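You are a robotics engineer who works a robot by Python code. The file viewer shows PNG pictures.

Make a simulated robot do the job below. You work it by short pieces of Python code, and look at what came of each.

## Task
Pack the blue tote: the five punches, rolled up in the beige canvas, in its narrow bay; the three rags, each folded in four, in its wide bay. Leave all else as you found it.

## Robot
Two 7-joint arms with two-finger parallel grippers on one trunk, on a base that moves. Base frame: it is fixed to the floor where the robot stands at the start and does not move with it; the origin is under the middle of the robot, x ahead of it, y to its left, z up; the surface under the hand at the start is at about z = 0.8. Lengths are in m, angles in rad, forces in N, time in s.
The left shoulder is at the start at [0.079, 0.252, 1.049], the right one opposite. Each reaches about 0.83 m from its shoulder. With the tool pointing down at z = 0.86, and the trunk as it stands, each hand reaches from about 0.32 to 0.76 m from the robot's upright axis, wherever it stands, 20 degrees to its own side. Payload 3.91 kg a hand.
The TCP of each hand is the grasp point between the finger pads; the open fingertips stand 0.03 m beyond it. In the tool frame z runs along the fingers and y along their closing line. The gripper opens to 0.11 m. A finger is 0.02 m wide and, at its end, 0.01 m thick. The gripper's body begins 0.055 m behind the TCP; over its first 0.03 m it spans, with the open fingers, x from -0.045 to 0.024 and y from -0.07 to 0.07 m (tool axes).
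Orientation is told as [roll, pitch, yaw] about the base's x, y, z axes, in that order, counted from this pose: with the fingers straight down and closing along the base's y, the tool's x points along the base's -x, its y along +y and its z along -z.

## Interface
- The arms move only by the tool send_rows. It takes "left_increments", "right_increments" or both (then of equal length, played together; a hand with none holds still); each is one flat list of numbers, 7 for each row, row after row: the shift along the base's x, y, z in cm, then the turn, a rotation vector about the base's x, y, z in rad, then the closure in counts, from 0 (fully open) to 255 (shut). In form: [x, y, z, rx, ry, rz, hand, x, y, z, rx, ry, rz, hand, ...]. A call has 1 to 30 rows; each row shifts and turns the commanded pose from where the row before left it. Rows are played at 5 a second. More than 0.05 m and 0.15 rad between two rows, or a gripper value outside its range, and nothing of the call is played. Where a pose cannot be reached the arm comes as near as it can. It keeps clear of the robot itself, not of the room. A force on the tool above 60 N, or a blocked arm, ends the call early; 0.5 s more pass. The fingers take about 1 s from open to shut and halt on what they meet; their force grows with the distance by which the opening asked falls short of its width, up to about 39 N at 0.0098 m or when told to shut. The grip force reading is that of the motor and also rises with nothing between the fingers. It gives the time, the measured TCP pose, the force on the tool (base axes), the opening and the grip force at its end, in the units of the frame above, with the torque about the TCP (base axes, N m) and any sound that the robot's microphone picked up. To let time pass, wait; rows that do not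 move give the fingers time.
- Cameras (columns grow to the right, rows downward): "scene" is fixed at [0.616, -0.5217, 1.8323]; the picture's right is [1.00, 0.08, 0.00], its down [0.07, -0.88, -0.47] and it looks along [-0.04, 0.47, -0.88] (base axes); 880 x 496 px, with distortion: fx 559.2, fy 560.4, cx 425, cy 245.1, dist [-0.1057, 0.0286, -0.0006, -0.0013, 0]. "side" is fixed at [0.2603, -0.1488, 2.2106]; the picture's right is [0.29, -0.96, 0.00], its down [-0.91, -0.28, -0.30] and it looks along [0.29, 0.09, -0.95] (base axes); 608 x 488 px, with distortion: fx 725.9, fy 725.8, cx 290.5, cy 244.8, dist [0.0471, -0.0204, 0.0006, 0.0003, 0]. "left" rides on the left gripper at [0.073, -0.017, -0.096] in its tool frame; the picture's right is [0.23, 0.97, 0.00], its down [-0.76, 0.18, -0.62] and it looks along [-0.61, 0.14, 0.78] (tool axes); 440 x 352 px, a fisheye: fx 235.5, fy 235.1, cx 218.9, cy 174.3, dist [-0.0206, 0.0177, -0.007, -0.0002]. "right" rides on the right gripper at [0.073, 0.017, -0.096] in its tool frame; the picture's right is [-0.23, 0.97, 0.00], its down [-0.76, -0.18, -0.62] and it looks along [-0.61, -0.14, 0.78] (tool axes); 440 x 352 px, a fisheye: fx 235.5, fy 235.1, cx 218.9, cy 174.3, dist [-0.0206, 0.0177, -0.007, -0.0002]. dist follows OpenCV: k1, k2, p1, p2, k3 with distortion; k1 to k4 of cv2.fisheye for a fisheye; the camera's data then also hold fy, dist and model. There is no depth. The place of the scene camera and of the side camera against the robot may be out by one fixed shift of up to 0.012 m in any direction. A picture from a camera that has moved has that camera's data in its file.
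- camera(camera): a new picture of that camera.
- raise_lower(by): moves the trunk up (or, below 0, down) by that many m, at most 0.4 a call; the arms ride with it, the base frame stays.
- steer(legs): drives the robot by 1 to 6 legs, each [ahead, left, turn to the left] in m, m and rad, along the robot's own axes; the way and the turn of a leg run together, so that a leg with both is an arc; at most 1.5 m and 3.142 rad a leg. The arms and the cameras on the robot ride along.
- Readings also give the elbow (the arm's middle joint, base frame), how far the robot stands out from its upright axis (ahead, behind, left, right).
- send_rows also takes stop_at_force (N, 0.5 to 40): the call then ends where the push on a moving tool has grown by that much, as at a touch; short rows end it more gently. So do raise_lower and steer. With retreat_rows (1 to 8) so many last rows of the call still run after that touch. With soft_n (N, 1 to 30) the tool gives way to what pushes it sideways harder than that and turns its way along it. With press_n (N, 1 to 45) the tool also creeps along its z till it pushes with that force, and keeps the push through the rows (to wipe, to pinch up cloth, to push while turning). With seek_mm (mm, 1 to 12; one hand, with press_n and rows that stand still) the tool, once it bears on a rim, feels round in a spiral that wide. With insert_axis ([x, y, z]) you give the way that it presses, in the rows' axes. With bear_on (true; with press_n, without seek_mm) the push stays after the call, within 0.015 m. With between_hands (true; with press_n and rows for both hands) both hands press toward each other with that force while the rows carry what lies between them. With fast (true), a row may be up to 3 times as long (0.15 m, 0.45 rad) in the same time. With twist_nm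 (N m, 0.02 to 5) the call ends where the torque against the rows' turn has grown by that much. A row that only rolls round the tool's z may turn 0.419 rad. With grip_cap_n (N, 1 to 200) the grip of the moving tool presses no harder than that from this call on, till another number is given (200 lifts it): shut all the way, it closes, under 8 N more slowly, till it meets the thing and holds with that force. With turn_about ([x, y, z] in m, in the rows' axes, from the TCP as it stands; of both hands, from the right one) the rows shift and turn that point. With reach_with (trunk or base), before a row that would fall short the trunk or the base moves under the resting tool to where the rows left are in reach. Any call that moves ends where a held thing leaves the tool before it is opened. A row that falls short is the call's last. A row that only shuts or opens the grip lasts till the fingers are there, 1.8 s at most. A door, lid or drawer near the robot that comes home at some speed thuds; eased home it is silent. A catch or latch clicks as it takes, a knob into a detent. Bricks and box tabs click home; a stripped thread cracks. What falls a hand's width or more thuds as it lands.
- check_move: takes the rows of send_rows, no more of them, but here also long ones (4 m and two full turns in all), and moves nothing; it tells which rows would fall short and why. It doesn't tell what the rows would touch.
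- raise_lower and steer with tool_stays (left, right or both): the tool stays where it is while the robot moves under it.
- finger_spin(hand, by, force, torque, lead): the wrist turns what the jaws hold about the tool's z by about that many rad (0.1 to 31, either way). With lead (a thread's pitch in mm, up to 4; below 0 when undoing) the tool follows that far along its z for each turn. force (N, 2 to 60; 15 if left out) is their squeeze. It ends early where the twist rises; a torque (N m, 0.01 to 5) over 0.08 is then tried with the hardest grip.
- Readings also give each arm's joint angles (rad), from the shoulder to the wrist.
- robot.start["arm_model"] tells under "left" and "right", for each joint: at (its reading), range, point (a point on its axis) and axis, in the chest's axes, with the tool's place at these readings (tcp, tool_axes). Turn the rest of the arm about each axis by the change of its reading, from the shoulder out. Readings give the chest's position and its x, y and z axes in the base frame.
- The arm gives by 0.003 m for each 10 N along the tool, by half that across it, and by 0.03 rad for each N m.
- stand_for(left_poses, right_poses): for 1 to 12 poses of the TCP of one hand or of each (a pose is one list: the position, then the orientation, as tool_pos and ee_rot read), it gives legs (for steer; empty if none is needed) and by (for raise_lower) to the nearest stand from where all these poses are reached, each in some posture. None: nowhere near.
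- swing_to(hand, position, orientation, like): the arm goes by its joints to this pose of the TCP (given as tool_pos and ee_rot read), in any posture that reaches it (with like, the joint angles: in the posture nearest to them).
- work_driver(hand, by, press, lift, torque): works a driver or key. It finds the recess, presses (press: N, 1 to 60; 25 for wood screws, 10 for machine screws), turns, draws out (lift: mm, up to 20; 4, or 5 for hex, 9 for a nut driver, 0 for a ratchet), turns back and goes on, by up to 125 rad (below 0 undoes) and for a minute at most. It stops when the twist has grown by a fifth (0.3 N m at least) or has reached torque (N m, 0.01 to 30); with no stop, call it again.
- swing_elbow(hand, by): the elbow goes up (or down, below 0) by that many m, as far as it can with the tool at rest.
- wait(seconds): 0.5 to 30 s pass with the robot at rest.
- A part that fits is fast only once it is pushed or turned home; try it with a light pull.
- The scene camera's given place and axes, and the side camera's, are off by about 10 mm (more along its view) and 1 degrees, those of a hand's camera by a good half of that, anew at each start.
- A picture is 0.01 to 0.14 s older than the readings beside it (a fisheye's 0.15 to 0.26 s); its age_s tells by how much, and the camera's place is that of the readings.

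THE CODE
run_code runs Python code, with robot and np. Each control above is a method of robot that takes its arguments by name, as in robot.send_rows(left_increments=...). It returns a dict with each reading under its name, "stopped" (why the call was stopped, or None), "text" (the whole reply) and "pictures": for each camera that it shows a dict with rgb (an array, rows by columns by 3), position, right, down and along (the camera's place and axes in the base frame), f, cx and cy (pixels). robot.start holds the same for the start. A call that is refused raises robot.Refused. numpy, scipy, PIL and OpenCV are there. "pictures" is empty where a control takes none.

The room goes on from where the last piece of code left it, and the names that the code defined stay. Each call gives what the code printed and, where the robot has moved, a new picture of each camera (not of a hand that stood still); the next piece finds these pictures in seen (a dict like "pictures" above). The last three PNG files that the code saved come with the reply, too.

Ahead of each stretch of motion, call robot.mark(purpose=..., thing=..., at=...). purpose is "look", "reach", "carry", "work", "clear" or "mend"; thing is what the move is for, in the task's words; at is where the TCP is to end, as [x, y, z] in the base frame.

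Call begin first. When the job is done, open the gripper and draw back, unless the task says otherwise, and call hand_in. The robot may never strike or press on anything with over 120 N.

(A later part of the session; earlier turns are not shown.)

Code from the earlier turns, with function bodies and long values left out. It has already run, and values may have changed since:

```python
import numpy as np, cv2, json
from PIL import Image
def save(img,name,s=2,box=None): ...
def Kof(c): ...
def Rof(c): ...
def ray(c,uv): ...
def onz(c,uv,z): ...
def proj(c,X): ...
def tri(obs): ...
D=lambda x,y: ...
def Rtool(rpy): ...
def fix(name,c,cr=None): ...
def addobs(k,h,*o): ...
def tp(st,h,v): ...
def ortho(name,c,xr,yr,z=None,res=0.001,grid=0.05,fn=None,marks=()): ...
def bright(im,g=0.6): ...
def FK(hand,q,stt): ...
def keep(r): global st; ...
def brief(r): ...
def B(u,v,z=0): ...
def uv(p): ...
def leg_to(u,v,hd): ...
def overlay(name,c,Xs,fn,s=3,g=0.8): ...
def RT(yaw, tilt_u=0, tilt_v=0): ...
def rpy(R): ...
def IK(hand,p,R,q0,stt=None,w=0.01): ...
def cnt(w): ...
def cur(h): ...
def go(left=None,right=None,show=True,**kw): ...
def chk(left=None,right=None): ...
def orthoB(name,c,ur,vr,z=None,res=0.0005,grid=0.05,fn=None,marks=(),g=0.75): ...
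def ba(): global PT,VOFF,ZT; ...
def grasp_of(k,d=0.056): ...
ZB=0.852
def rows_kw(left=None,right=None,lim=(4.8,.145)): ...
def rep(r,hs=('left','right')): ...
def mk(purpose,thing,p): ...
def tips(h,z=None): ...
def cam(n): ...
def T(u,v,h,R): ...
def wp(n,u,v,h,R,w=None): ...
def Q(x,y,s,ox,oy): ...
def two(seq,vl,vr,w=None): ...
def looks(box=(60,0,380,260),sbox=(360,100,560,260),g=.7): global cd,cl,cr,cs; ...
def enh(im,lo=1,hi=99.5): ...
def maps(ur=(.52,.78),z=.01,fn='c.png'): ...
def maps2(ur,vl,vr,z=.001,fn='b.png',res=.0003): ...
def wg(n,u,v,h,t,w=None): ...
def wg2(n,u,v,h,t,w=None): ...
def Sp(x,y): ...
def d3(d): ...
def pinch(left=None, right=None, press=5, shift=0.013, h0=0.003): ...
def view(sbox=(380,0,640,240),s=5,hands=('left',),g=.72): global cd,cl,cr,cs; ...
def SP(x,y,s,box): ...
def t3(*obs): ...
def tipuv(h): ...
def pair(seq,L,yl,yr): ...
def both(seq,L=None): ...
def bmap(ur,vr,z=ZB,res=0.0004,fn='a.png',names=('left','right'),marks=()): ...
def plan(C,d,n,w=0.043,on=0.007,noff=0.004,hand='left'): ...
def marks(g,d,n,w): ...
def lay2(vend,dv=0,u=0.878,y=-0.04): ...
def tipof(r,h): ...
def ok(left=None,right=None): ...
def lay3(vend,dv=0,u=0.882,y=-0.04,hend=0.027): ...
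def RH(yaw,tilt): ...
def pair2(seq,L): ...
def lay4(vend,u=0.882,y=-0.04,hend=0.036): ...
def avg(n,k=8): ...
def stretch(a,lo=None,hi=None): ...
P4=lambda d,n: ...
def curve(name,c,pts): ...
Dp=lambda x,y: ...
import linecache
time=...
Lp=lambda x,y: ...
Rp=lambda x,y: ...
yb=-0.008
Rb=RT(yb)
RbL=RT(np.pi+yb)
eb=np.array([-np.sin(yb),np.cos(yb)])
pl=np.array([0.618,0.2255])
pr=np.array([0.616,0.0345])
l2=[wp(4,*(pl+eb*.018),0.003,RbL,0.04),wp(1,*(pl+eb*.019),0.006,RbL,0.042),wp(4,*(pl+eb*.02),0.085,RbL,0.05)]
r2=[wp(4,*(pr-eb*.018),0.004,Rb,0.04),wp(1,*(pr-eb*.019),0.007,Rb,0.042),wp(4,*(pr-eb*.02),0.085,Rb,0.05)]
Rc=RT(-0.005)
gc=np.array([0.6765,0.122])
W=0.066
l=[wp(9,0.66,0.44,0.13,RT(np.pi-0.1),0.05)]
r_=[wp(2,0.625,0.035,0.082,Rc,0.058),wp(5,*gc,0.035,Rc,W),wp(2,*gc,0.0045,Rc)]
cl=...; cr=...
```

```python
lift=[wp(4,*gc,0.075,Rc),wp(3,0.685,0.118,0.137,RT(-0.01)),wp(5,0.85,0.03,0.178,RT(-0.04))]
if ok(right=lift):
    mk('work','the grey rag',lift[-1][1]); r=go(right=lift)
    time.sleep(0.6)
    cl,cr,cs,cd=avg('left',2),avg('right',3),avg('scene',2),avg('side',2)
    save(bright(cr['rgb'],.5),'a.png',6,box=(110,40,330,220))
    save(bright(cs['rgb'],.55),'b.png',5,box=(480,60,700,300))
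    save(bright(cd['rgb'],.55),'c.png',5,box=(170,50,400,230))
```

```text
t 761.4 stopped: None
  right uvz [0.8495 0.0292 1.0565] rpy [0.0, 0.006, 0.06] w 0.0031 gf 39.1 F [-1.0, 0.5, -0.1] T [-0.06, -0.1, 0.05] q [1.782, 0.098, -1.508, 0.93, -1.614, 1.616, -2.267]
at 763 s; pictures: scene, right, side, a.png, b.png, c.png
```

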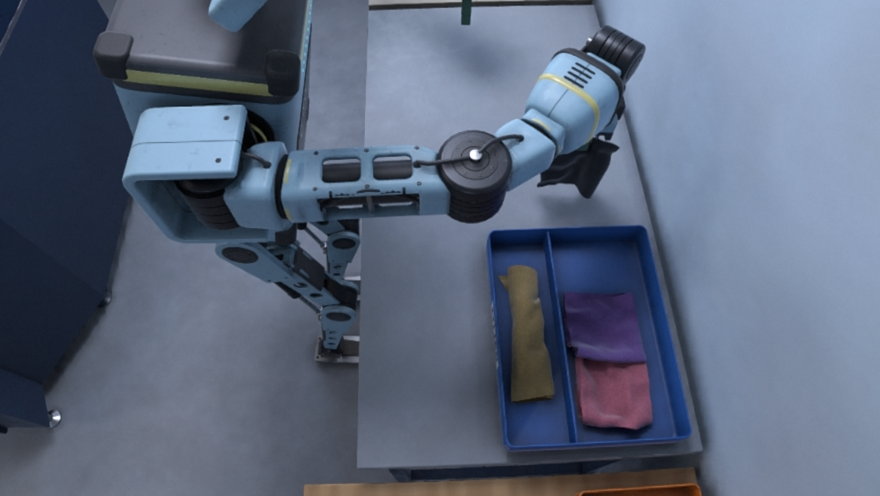

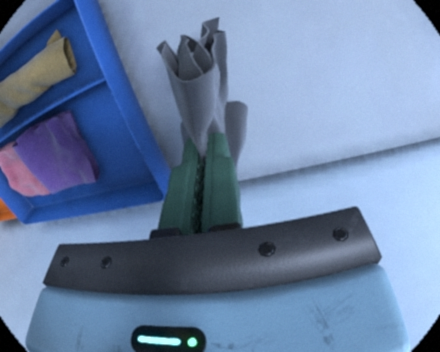

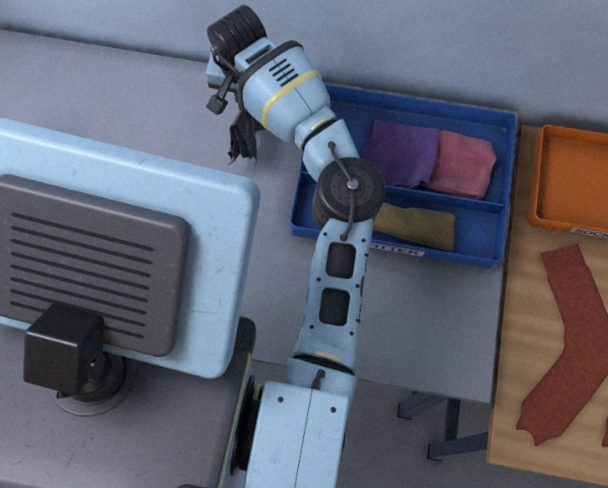

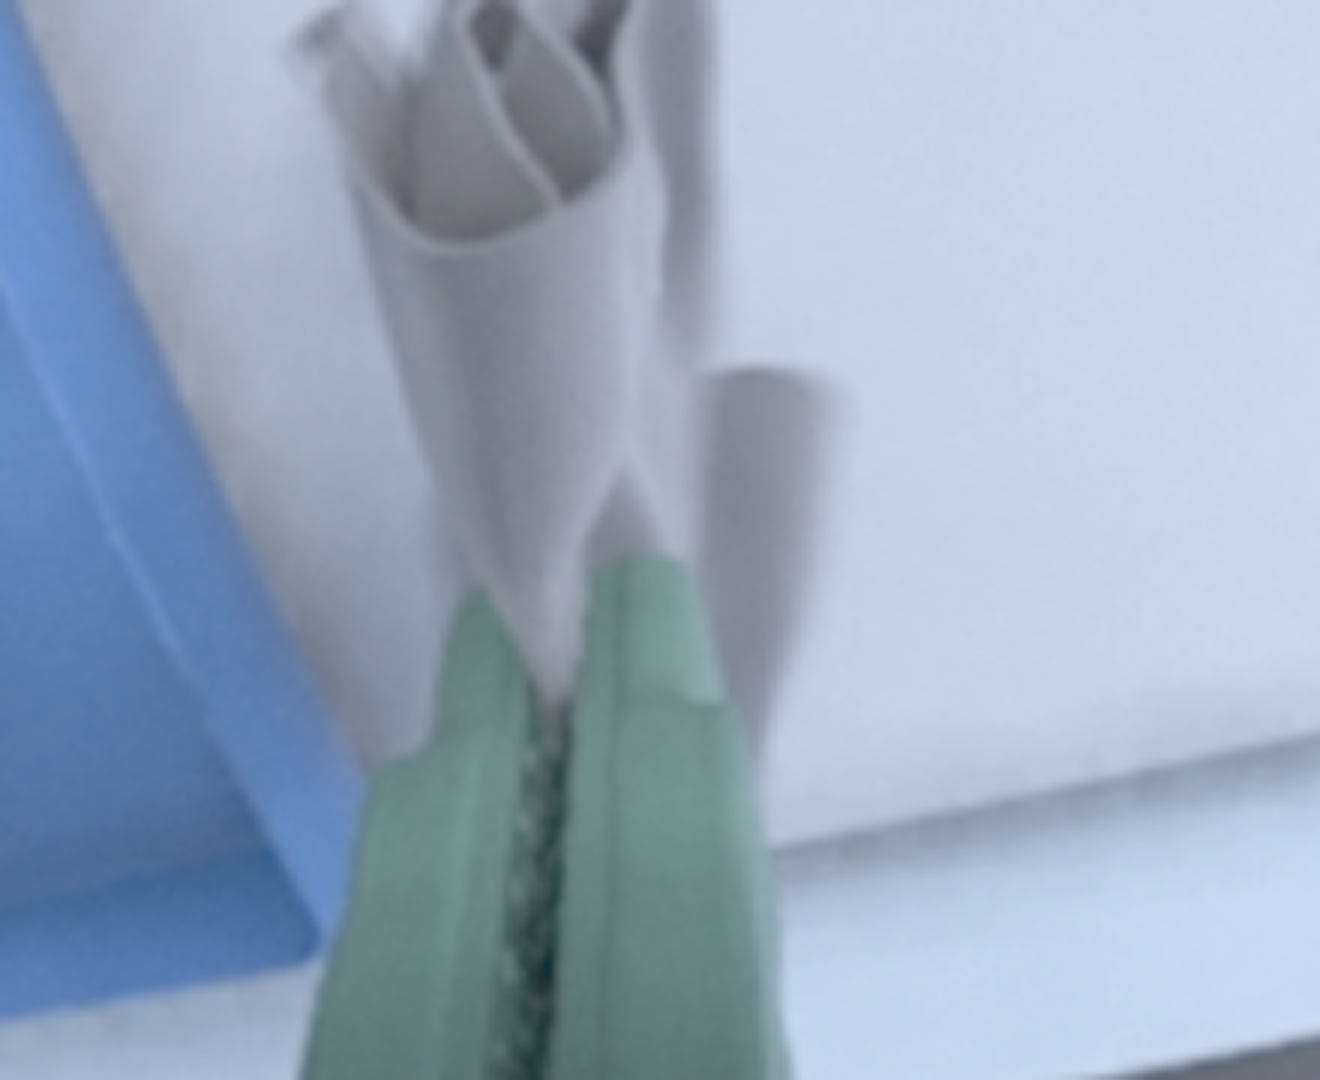

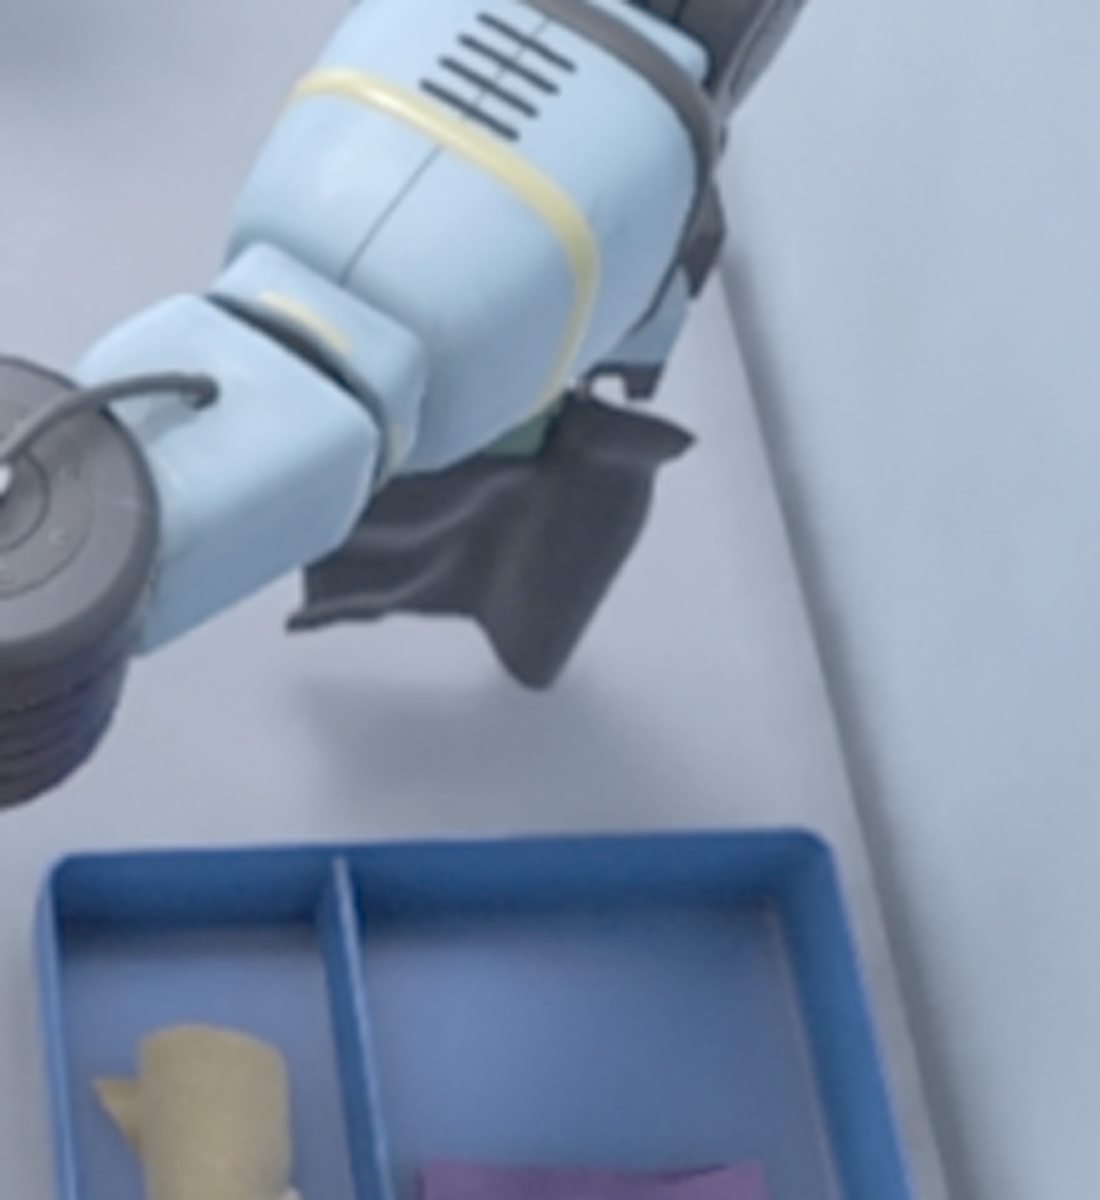

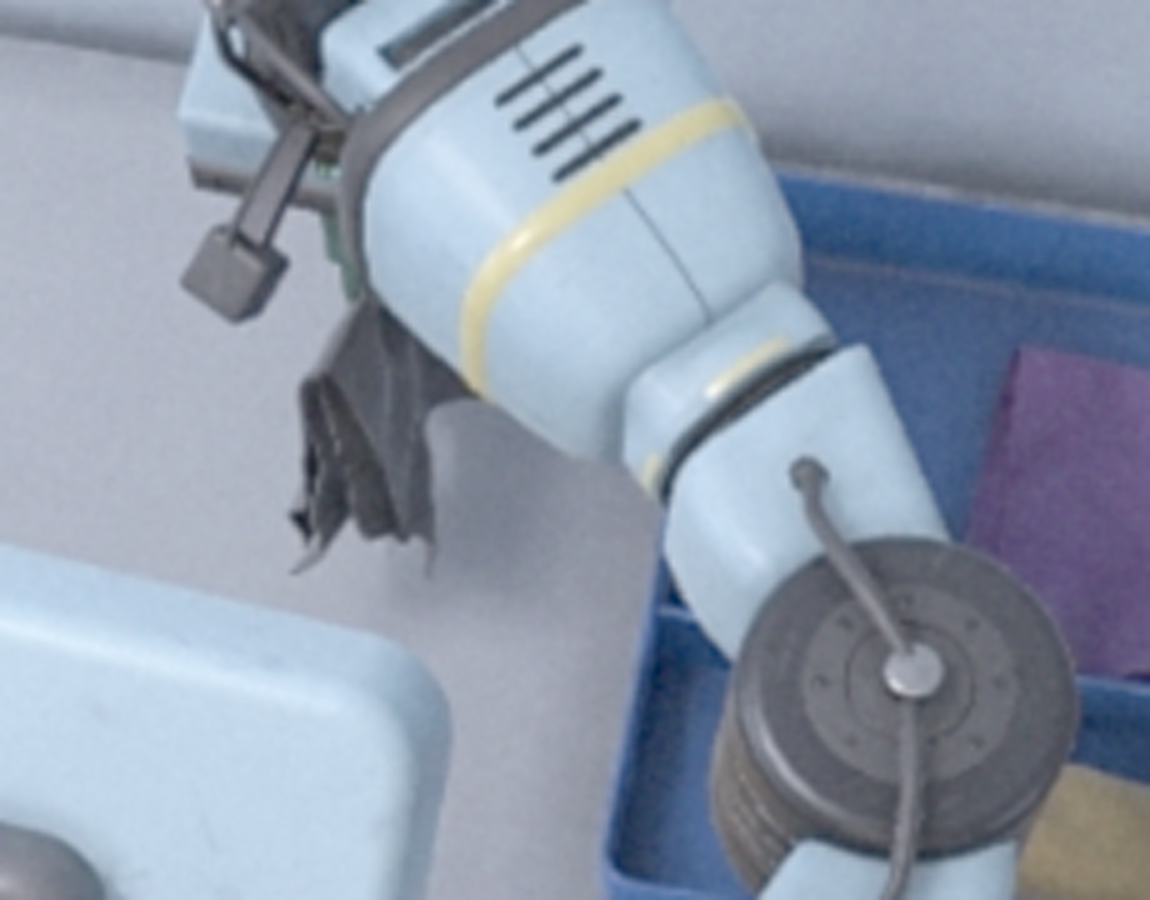

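```python
time.sleep(1.5)
cl,cr,cs,cd=avg('left',2),avg('right',2),avg('scene',2),avg('side',2)
save(bright(cr['rgb'],.5),'a.png',6,box=(110,0,330,200))
save(bright(cs['rgb'],.5),'b.png',8,box=(510,110,650,230))
save(bright(cd['rgb'],.5),'c.png',10,box=(200,90,300,190))
```

```text
at 763 s; pictures: a.png, b.png, c.png
```

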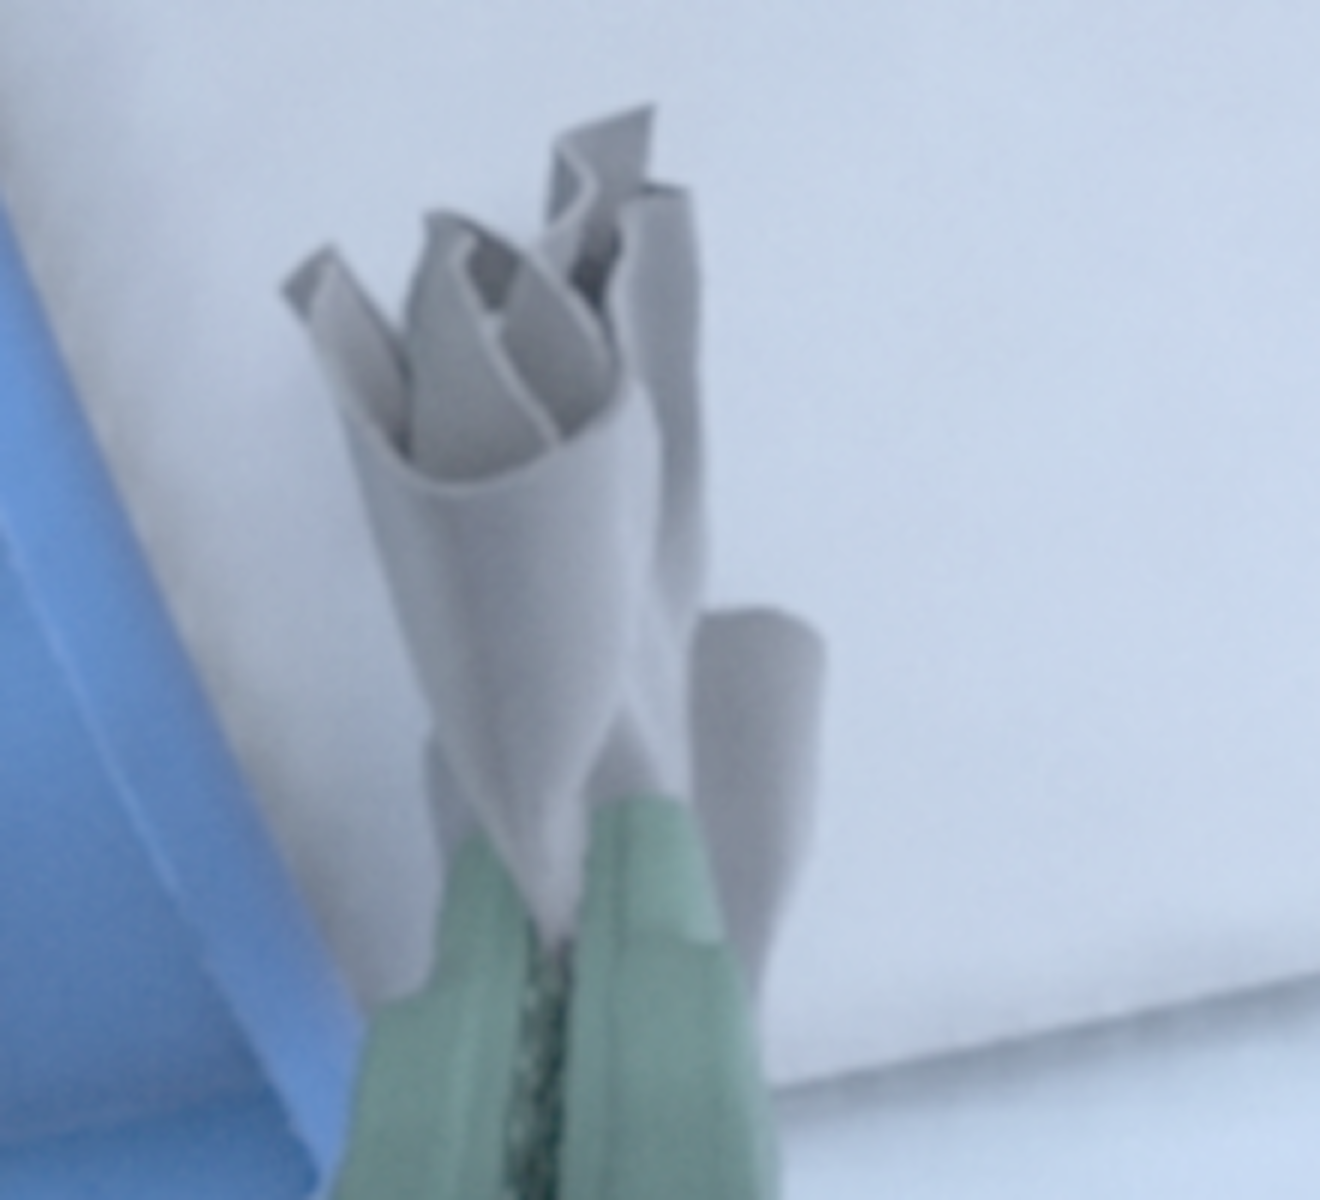

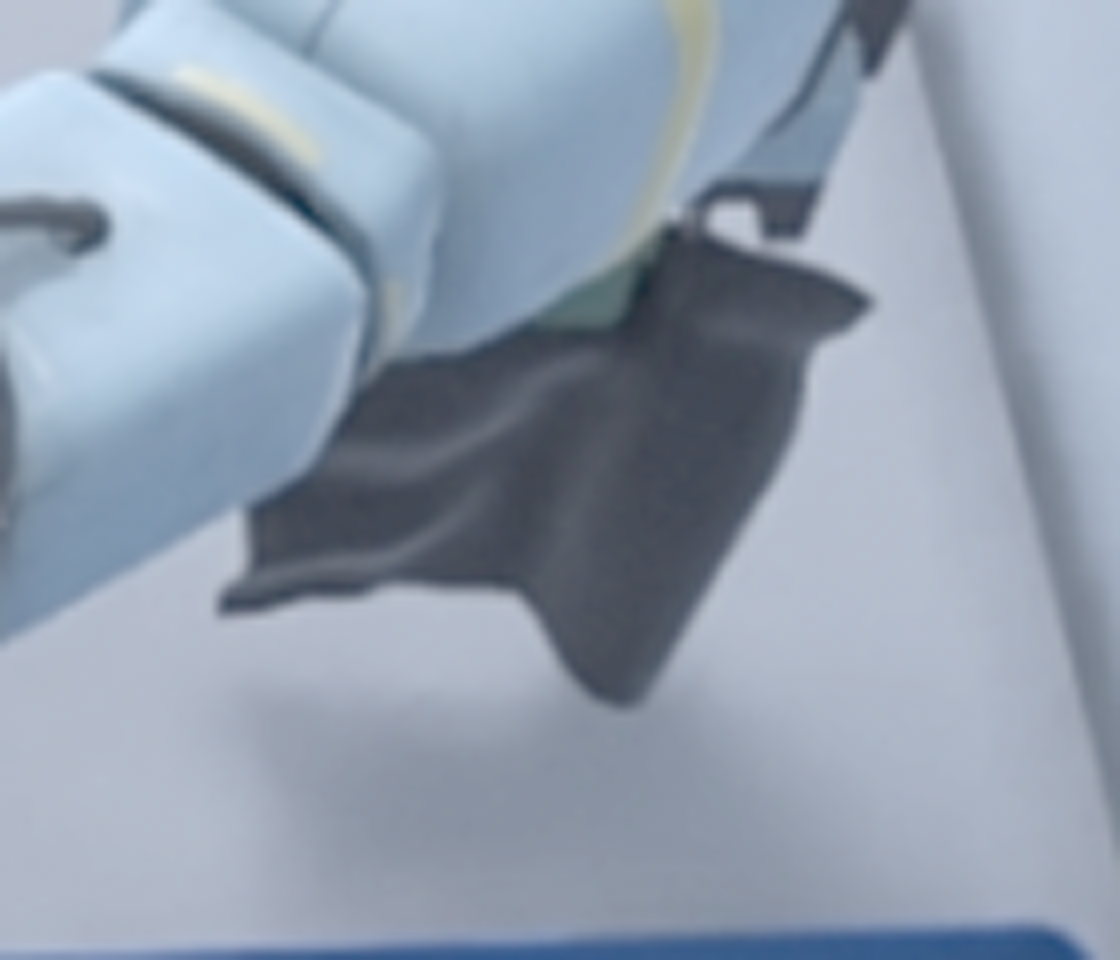

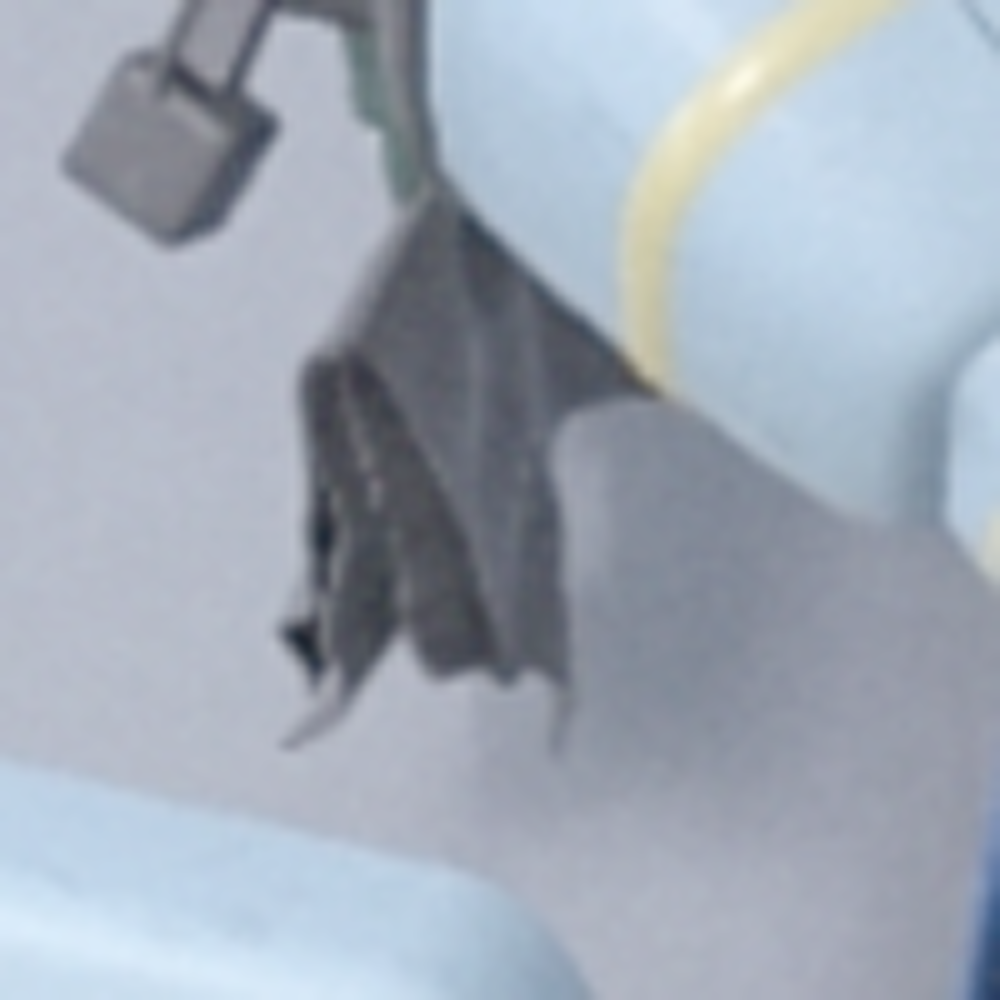

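```python
Rp=lambda x,y: SP(x,y,6,(110,0)); Sp=lambda x,y: SP(x,y,8,(510,110)); Dp=lambda x,y: SP(x,y,10,(200,90))
for nme,args in [('R outer near',[('right',cr,Rp(282,292)),('scene',cs,Sp(220,608))]),('R outer near d',[('side',cd,Dp(555,750)),('scene',cs,Sp(220,608))]),('L inner near',[('right',cr,Rp(653,103)),('side',cd,Dp(285,745))]),('L outer near',[('right',cr,Rp(692,190)),('side',cd,Dp(280,630))]),('R inner',[('right',cr,Rp(428,212)),('side',cd,Dp(435,675))]),('crest near',[('right',cr,Rp(470,490)),('side',cd,Dp(325,360))])]:
    X,e=t3(*args); print(nme,X-[0,0,ZB],e)
c=fix('scene',cs)
for px,hs in [((625,708),(0.05,0.065,0.08)),((872,302),(0.15,0.17,0.19)),((805,350),(0.13,0.15,0.17))]:
    print(px,[np.round(uv(onz(c,Sp(*px),ZB+h))-[0,0,ZB],3) for h in hs])
c=fix('right',cr)
for px,hs in [((780,610),(0.05,0.065,0.08)),((430,735),(0.05,0.065,0.08))]:
    print(px,[np.round(uv(onz(c,Rp(*px),ZB+h))-[0,0,ZB],3) for h in hs])
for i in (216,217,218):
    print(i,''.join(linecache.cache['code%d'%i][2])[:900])
```

```text
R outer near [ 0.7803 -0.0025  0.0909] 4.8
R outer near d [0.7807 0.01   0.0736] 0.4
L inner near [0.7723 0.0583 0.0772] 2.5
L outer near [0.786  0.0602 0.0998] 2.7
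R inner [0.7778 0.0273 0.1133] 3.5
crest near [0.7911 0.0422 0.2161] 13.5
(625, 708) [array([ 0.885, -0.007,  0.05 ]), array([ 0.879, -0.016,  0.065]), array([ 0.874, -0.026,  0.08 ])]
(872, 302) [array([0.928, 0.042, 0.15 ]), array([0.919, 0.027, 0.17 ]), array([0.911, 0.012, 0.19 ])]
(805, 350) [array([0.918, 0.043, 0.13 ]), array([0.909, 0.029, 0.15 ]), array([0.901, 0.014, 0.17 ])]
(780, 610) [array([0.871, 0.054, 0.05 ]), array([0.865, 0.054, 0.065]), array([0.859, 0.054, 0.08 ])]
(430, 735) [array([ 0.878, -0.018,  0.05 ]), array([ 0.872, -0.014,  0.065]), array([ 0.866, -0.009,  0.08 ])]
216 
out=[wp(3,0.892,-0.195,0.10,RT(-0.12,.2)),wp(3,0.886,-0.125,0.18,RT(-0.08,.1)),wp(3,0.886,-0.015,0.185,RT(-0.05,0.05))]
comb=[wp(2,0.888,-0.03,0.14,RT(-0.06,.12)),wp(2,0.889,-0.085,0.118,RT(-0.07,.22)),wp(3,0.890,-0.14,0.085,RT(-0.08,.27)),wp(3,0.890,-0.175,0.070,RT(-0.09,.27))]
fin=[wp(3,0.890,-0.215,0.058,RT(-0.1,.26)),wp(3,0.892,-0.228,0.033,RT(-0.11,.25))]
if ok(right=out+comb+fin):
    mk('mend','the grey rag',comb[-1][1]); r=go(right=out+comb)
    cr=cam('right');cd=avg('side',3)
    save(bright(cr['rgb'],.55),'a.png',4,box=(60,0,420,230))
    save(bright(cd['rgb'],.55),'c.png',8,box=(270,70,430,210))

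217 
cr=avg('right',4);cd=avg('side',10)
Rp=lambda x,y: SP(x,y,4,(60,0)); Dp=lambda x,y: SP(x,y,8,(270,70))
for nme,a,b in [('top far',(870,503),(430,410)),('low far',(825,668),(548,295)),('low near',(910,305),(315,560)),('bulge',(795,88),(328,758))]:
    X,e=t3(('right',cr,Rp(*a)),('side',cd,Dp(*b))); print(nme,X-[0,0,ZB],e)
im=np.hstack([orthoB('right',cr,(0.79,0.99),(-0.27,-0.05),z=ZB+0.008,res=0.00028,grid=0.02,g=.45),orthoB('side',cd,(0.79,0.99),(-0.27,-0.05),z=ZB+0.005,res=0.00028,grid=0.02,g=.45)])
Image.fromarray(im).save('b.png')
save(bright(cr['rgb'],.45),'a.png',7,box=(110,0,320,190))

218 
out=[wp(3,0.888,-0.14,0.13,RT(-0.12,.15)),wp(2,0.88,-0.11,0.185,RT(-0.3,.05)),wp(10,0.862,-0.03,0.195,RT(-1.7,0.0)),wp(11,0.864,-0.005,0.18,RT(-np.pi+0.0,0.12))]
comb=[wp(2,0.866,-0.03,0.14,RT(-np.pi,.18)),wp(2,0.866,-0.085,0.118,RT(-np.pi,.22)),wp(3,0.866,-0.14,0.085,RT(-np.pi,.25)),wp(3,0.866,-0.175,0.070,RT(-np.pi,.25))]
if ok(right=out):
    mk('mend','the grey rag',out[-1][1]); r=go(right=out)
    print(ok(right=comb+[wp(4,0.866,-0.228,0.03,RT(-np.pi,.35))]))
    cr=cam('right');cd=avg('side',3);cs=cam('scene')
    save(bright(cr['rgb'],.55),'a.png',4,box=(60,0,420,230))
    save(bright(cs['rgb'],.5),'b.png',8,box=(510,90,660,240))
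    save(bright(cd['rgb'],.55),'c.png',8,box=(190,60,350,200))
at 763 s; pictures: none, as the robot has not moved
```

```python
comb=[wp(3,0.886,0.0,0.163,RT(-0.05,.06)),wp(2,0.891,-0.035,0.139,RT(-0.06,.13)),wp(2,0.892,-0.085,0.118,RT(-0.07,.22)),wp(3,0.892,-0.14,0.085,RT(-0.08,.27)),wp(3,0.892,-0.175,0.070,RT(-0.09,.27))]
fin=[wp(3,0.891,-0.21,0.055,RT(-0.1,.26)),wp(3,0.891,-0.222,0.032,RT(-0.11,.25))]
if ok(right=comb+fin):
    mk('carry','the grey rag',fin[-1][1]); r=go(right=comb)
    time.sleep(0.5)
    cr=avg('right',2);cd=avg('side',4);cs=avg('scene',2)
    save(bright(cr['rgb'],.5),'a.png',4,box=(60,0,420,230))
    save(bright(cd['rgb'],.5),'c.png',8,box=(270,70,430,210))
    save(bright(cs['rgb'],.5),'b.png',7,box=(510,190,690,350))
```

```text
t 765.7 stopped: None
  right uvz [ 0.8917 -0.1825  0.9508] rpy [0.269, 0.025, 0.011] w 0.0031 gf 39.0 F [-0.7, 0.1, 0.3] T [-0.07, -0.07, 0.02] q [1.559, 0.461, -1.391, 0.773, -1.511, 1.393, -2.779]
at 766 s; pictures: scene, right, side, a.png, c.png, b.png
```

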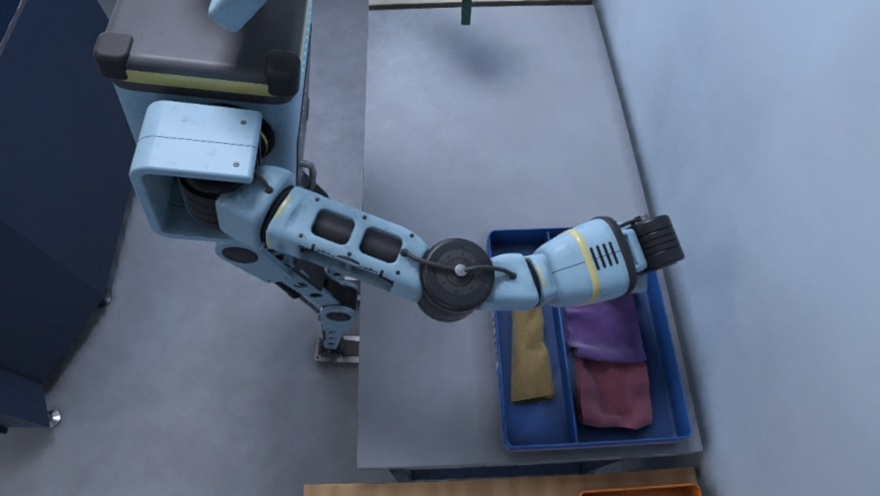

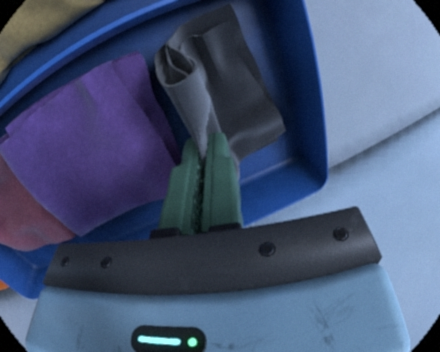

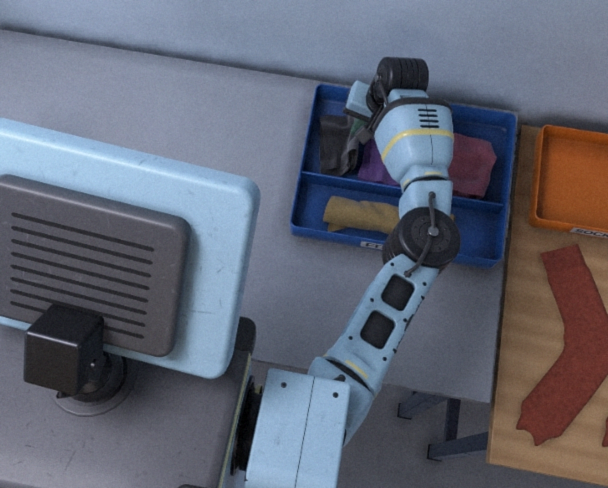

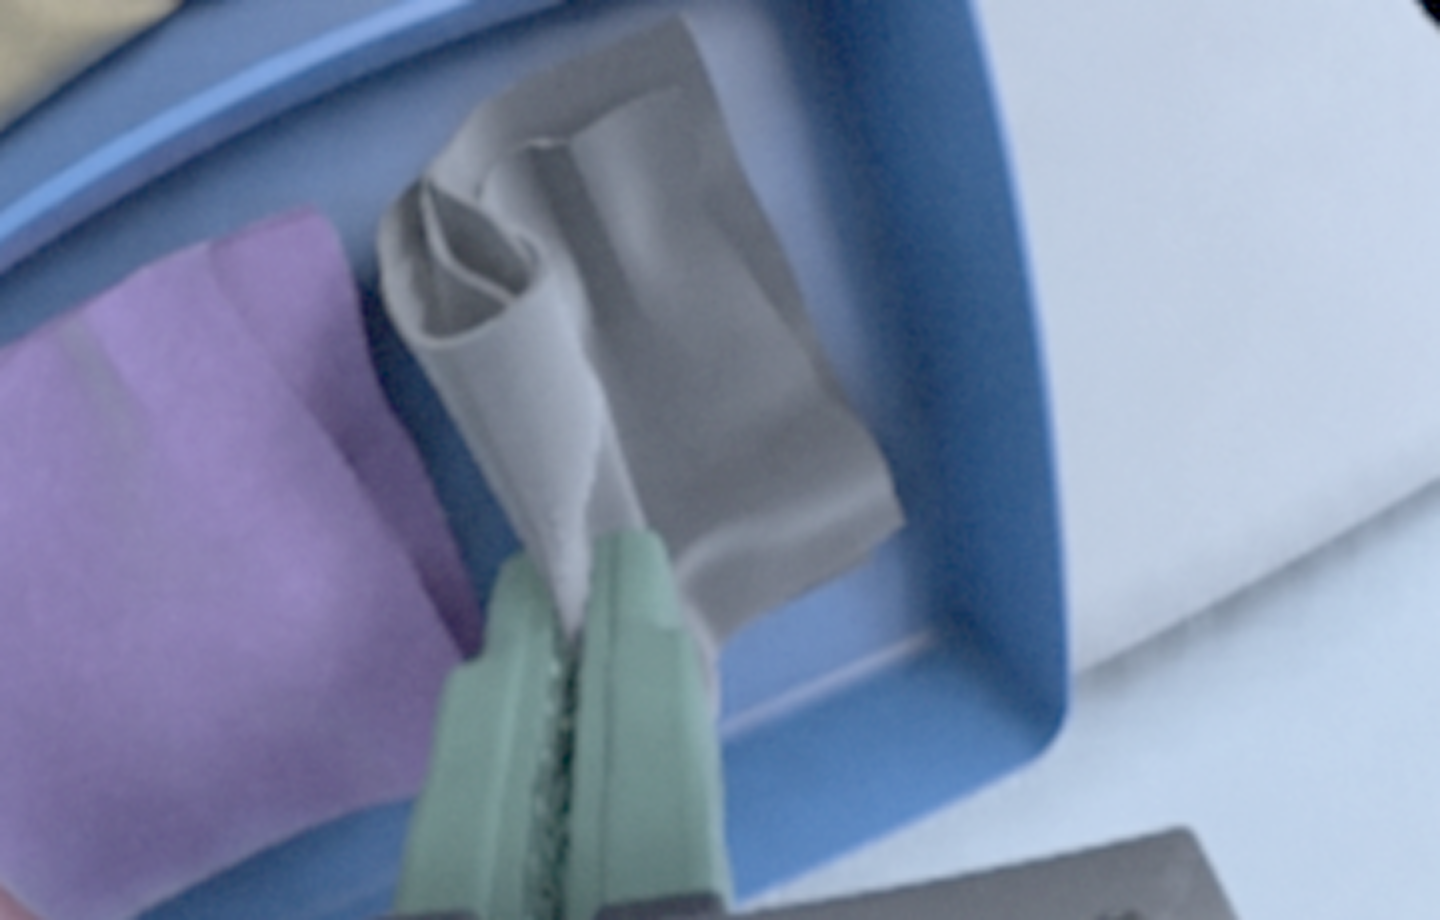

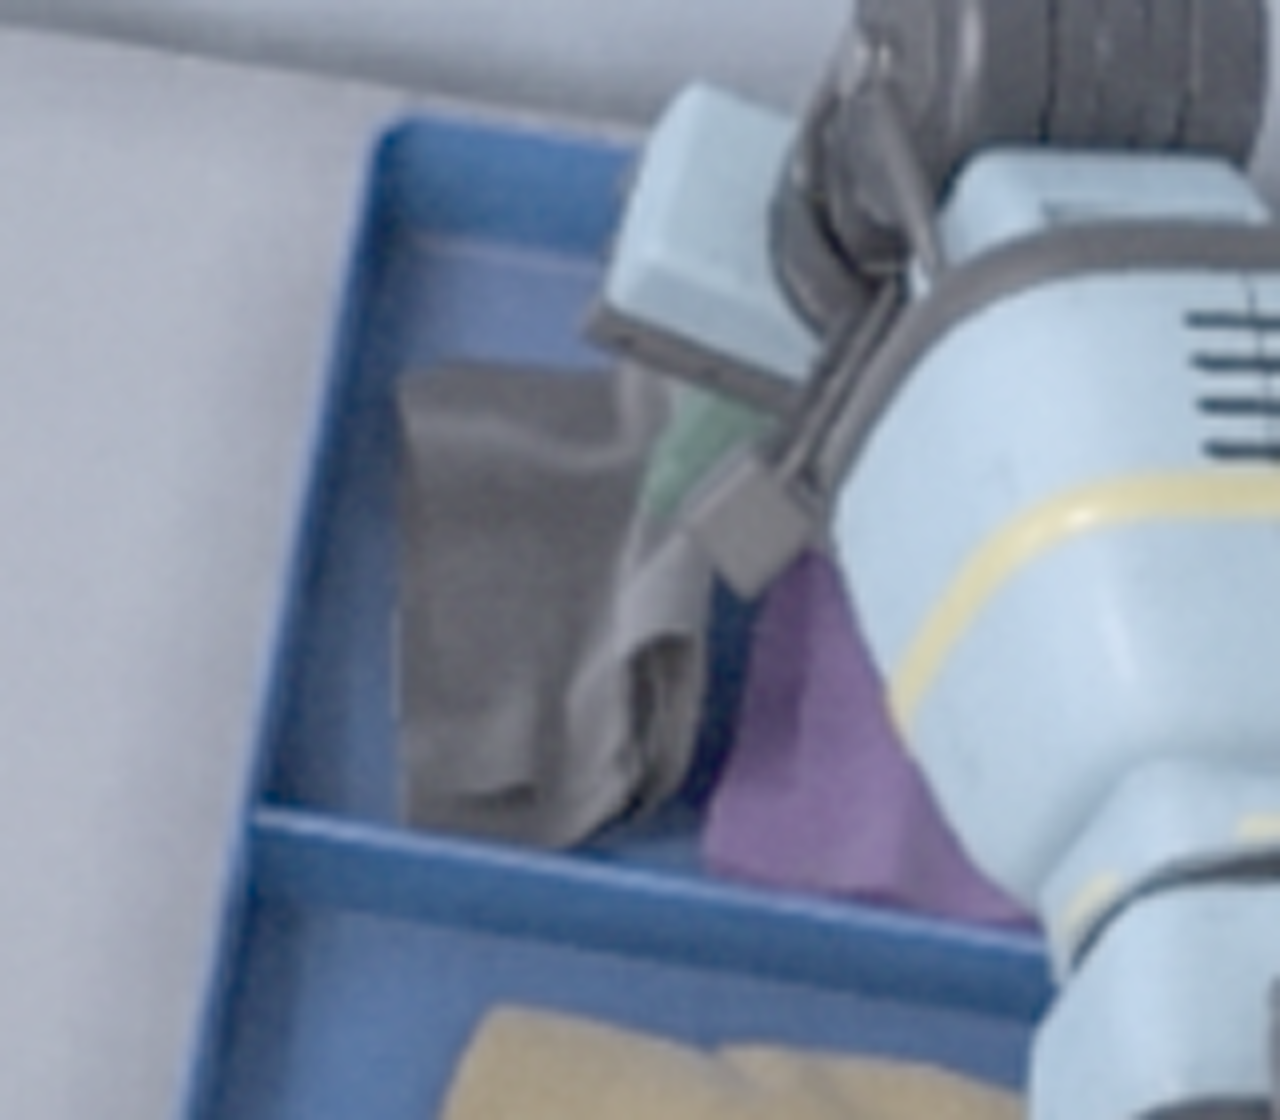

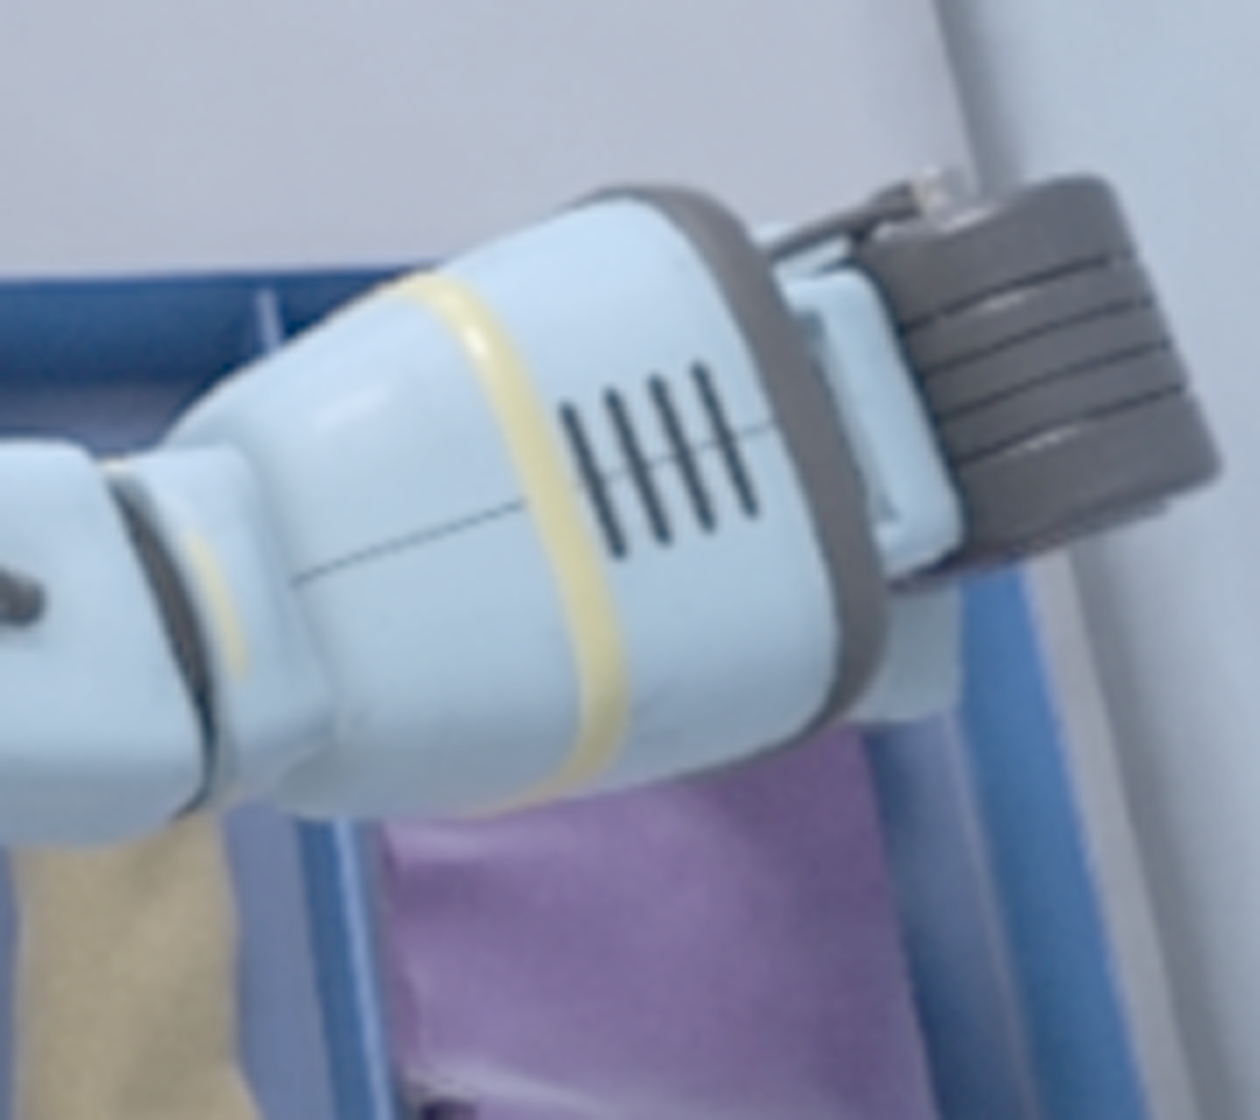

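```python
cr=avg('right',4);cd=avg('side',8)
im=np.hstack([orthoB('right',cr,(0.79,0.99),(-0.27,-0.05),z=ZB+0.008,res=0.00028,grid=0.02,g=.45),orthoB('side',cd,(0.79,0.99),(-0.27,-0.05),z=ZB+0.005,res=0.00028,grid=0.02,g=.45)])
Image.fromarray(im).save('b.png')
save(bright(cr['rgb'],.42),'a.png',7,box=(130,0,310,180))
```

```text
at 766 s; pictures: b.png, a.png
```

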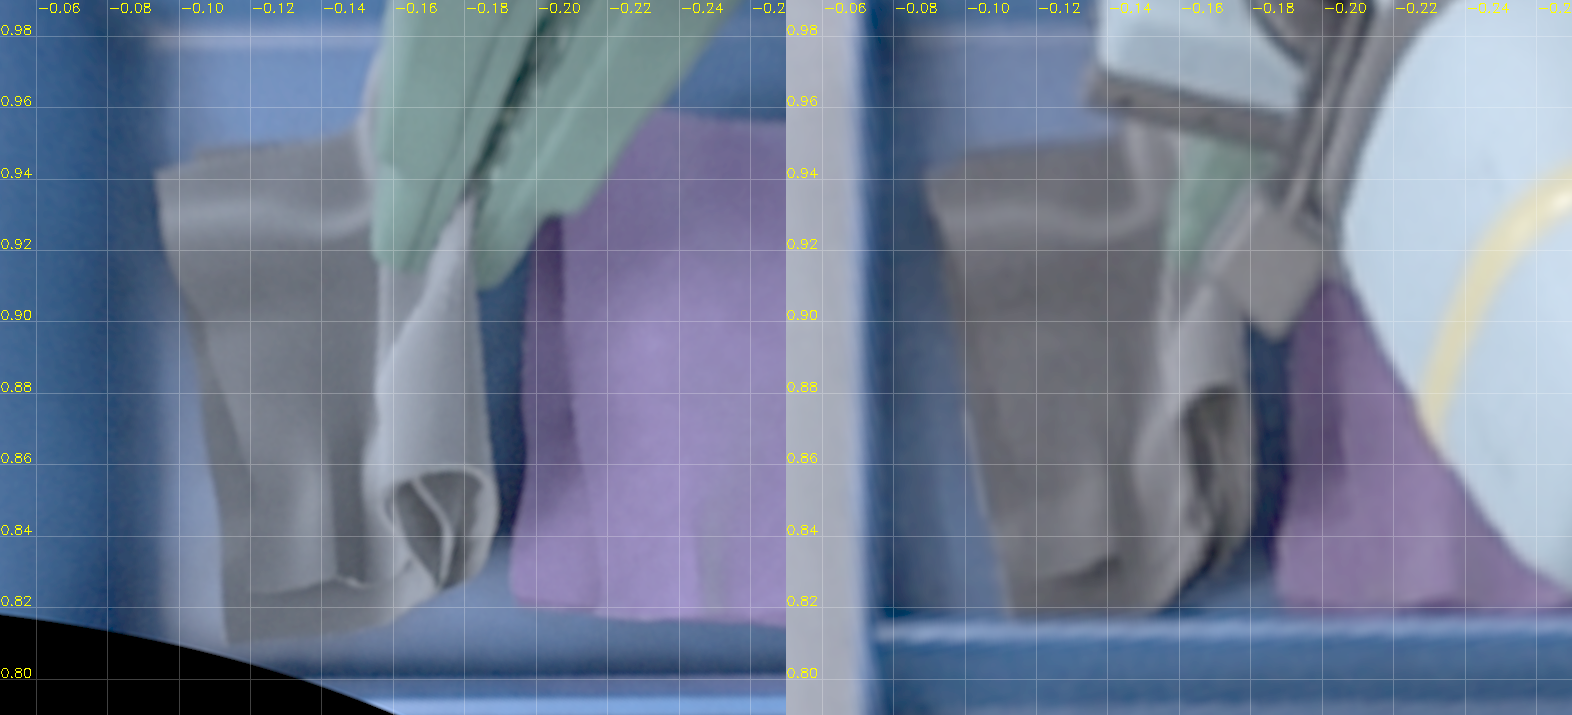

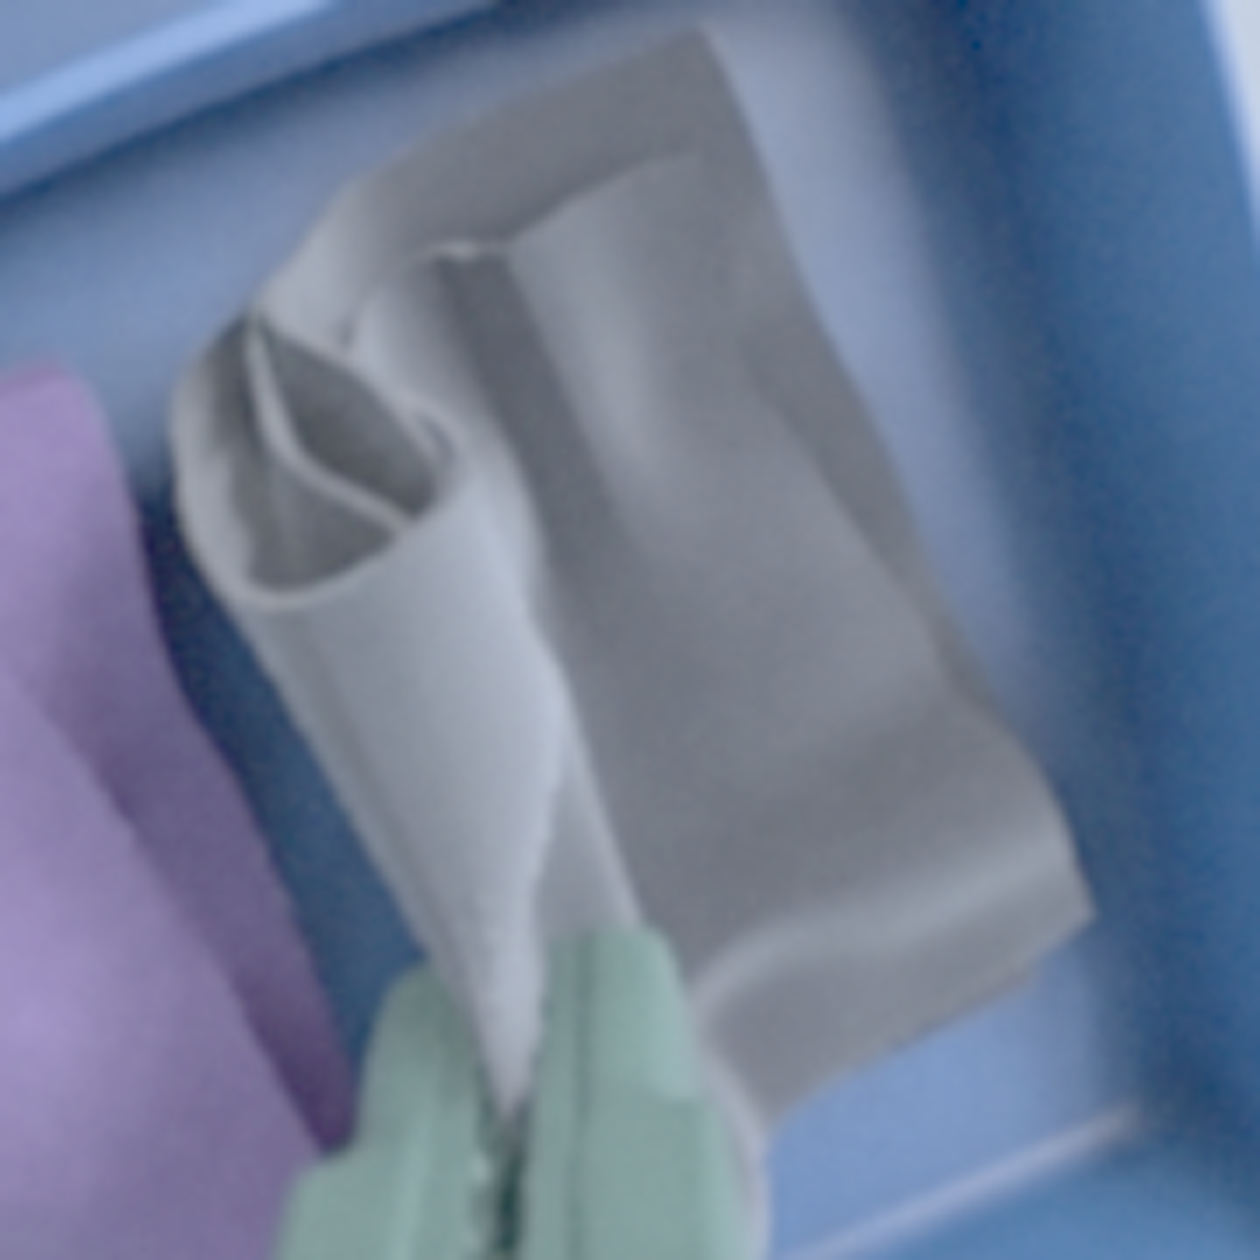

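```python
uu=0.891; y=-0.04
fin=[wp(3,uu,-0.198,0.052,RT(-0.07,.26)),wp(3,uu,-0.210,0.031,RT(y,.25))]
rel=[wp(3,uu+.001,-0.222,0.032,RT(y-.02,.25),0.026),wp(2,uu+.002,-0.238,0.046,RT(y-.04,.24),0.028),wp(2,uu+.002,-0.249,0.085,RT(y-.08,.18),0.03),wp(4,0.85,-0.225,0.15,RT(-0.2,.04),0.043)]
if ok(right=fin+rel):
    mk('carry','the grey rag',fin[-1][1]); r=go(right=fin)
    c0=cam('right')
    mk('clear','the grey rag',rel[-1][1]); r=go(right=rel)
    time.sleep(0.5)
    cr=avg('right',3);cd=avg('side',4);cs=avg('scene',2)
    save(np.vstack([bright(c0['rgb'],.5)[:230],bright(cr['rgb'],.5)[:260]]),'a.png',3)
    bmap((0.79,0.99),(-0.36,-0.06),res=0.0003,fn='b.png',names=('right',),z=ZB+.012)
```

```text
t 767.4 stopped: None
  right uvz [ 0.891  -0.218   0.9117] rpy [0.248, 0.005, 0.059] w 0.0031 gf 39.0 F [-0.7, 0.1, 0.2] T [-0.07, -0.07, 0.01] q [1.508, 0.454, -1.395, 0.651, -1.517, 1.349, -2.955]
t 770.2 stopped: None
  right uvz [ 0.8496 -0.2265  1.0325] rpy [0.033, 0.009, -0.105] w 0.0432 gf 0.0 F [-0.2, 0.2, 0.7] T [-0.03, 0.0, 0.03] q [1.71, 0.665, -1.464, 1.18, -1.623, 1.581, -2.426]
at 770 s; pictures: scene, right, side, a.png, b.png
```

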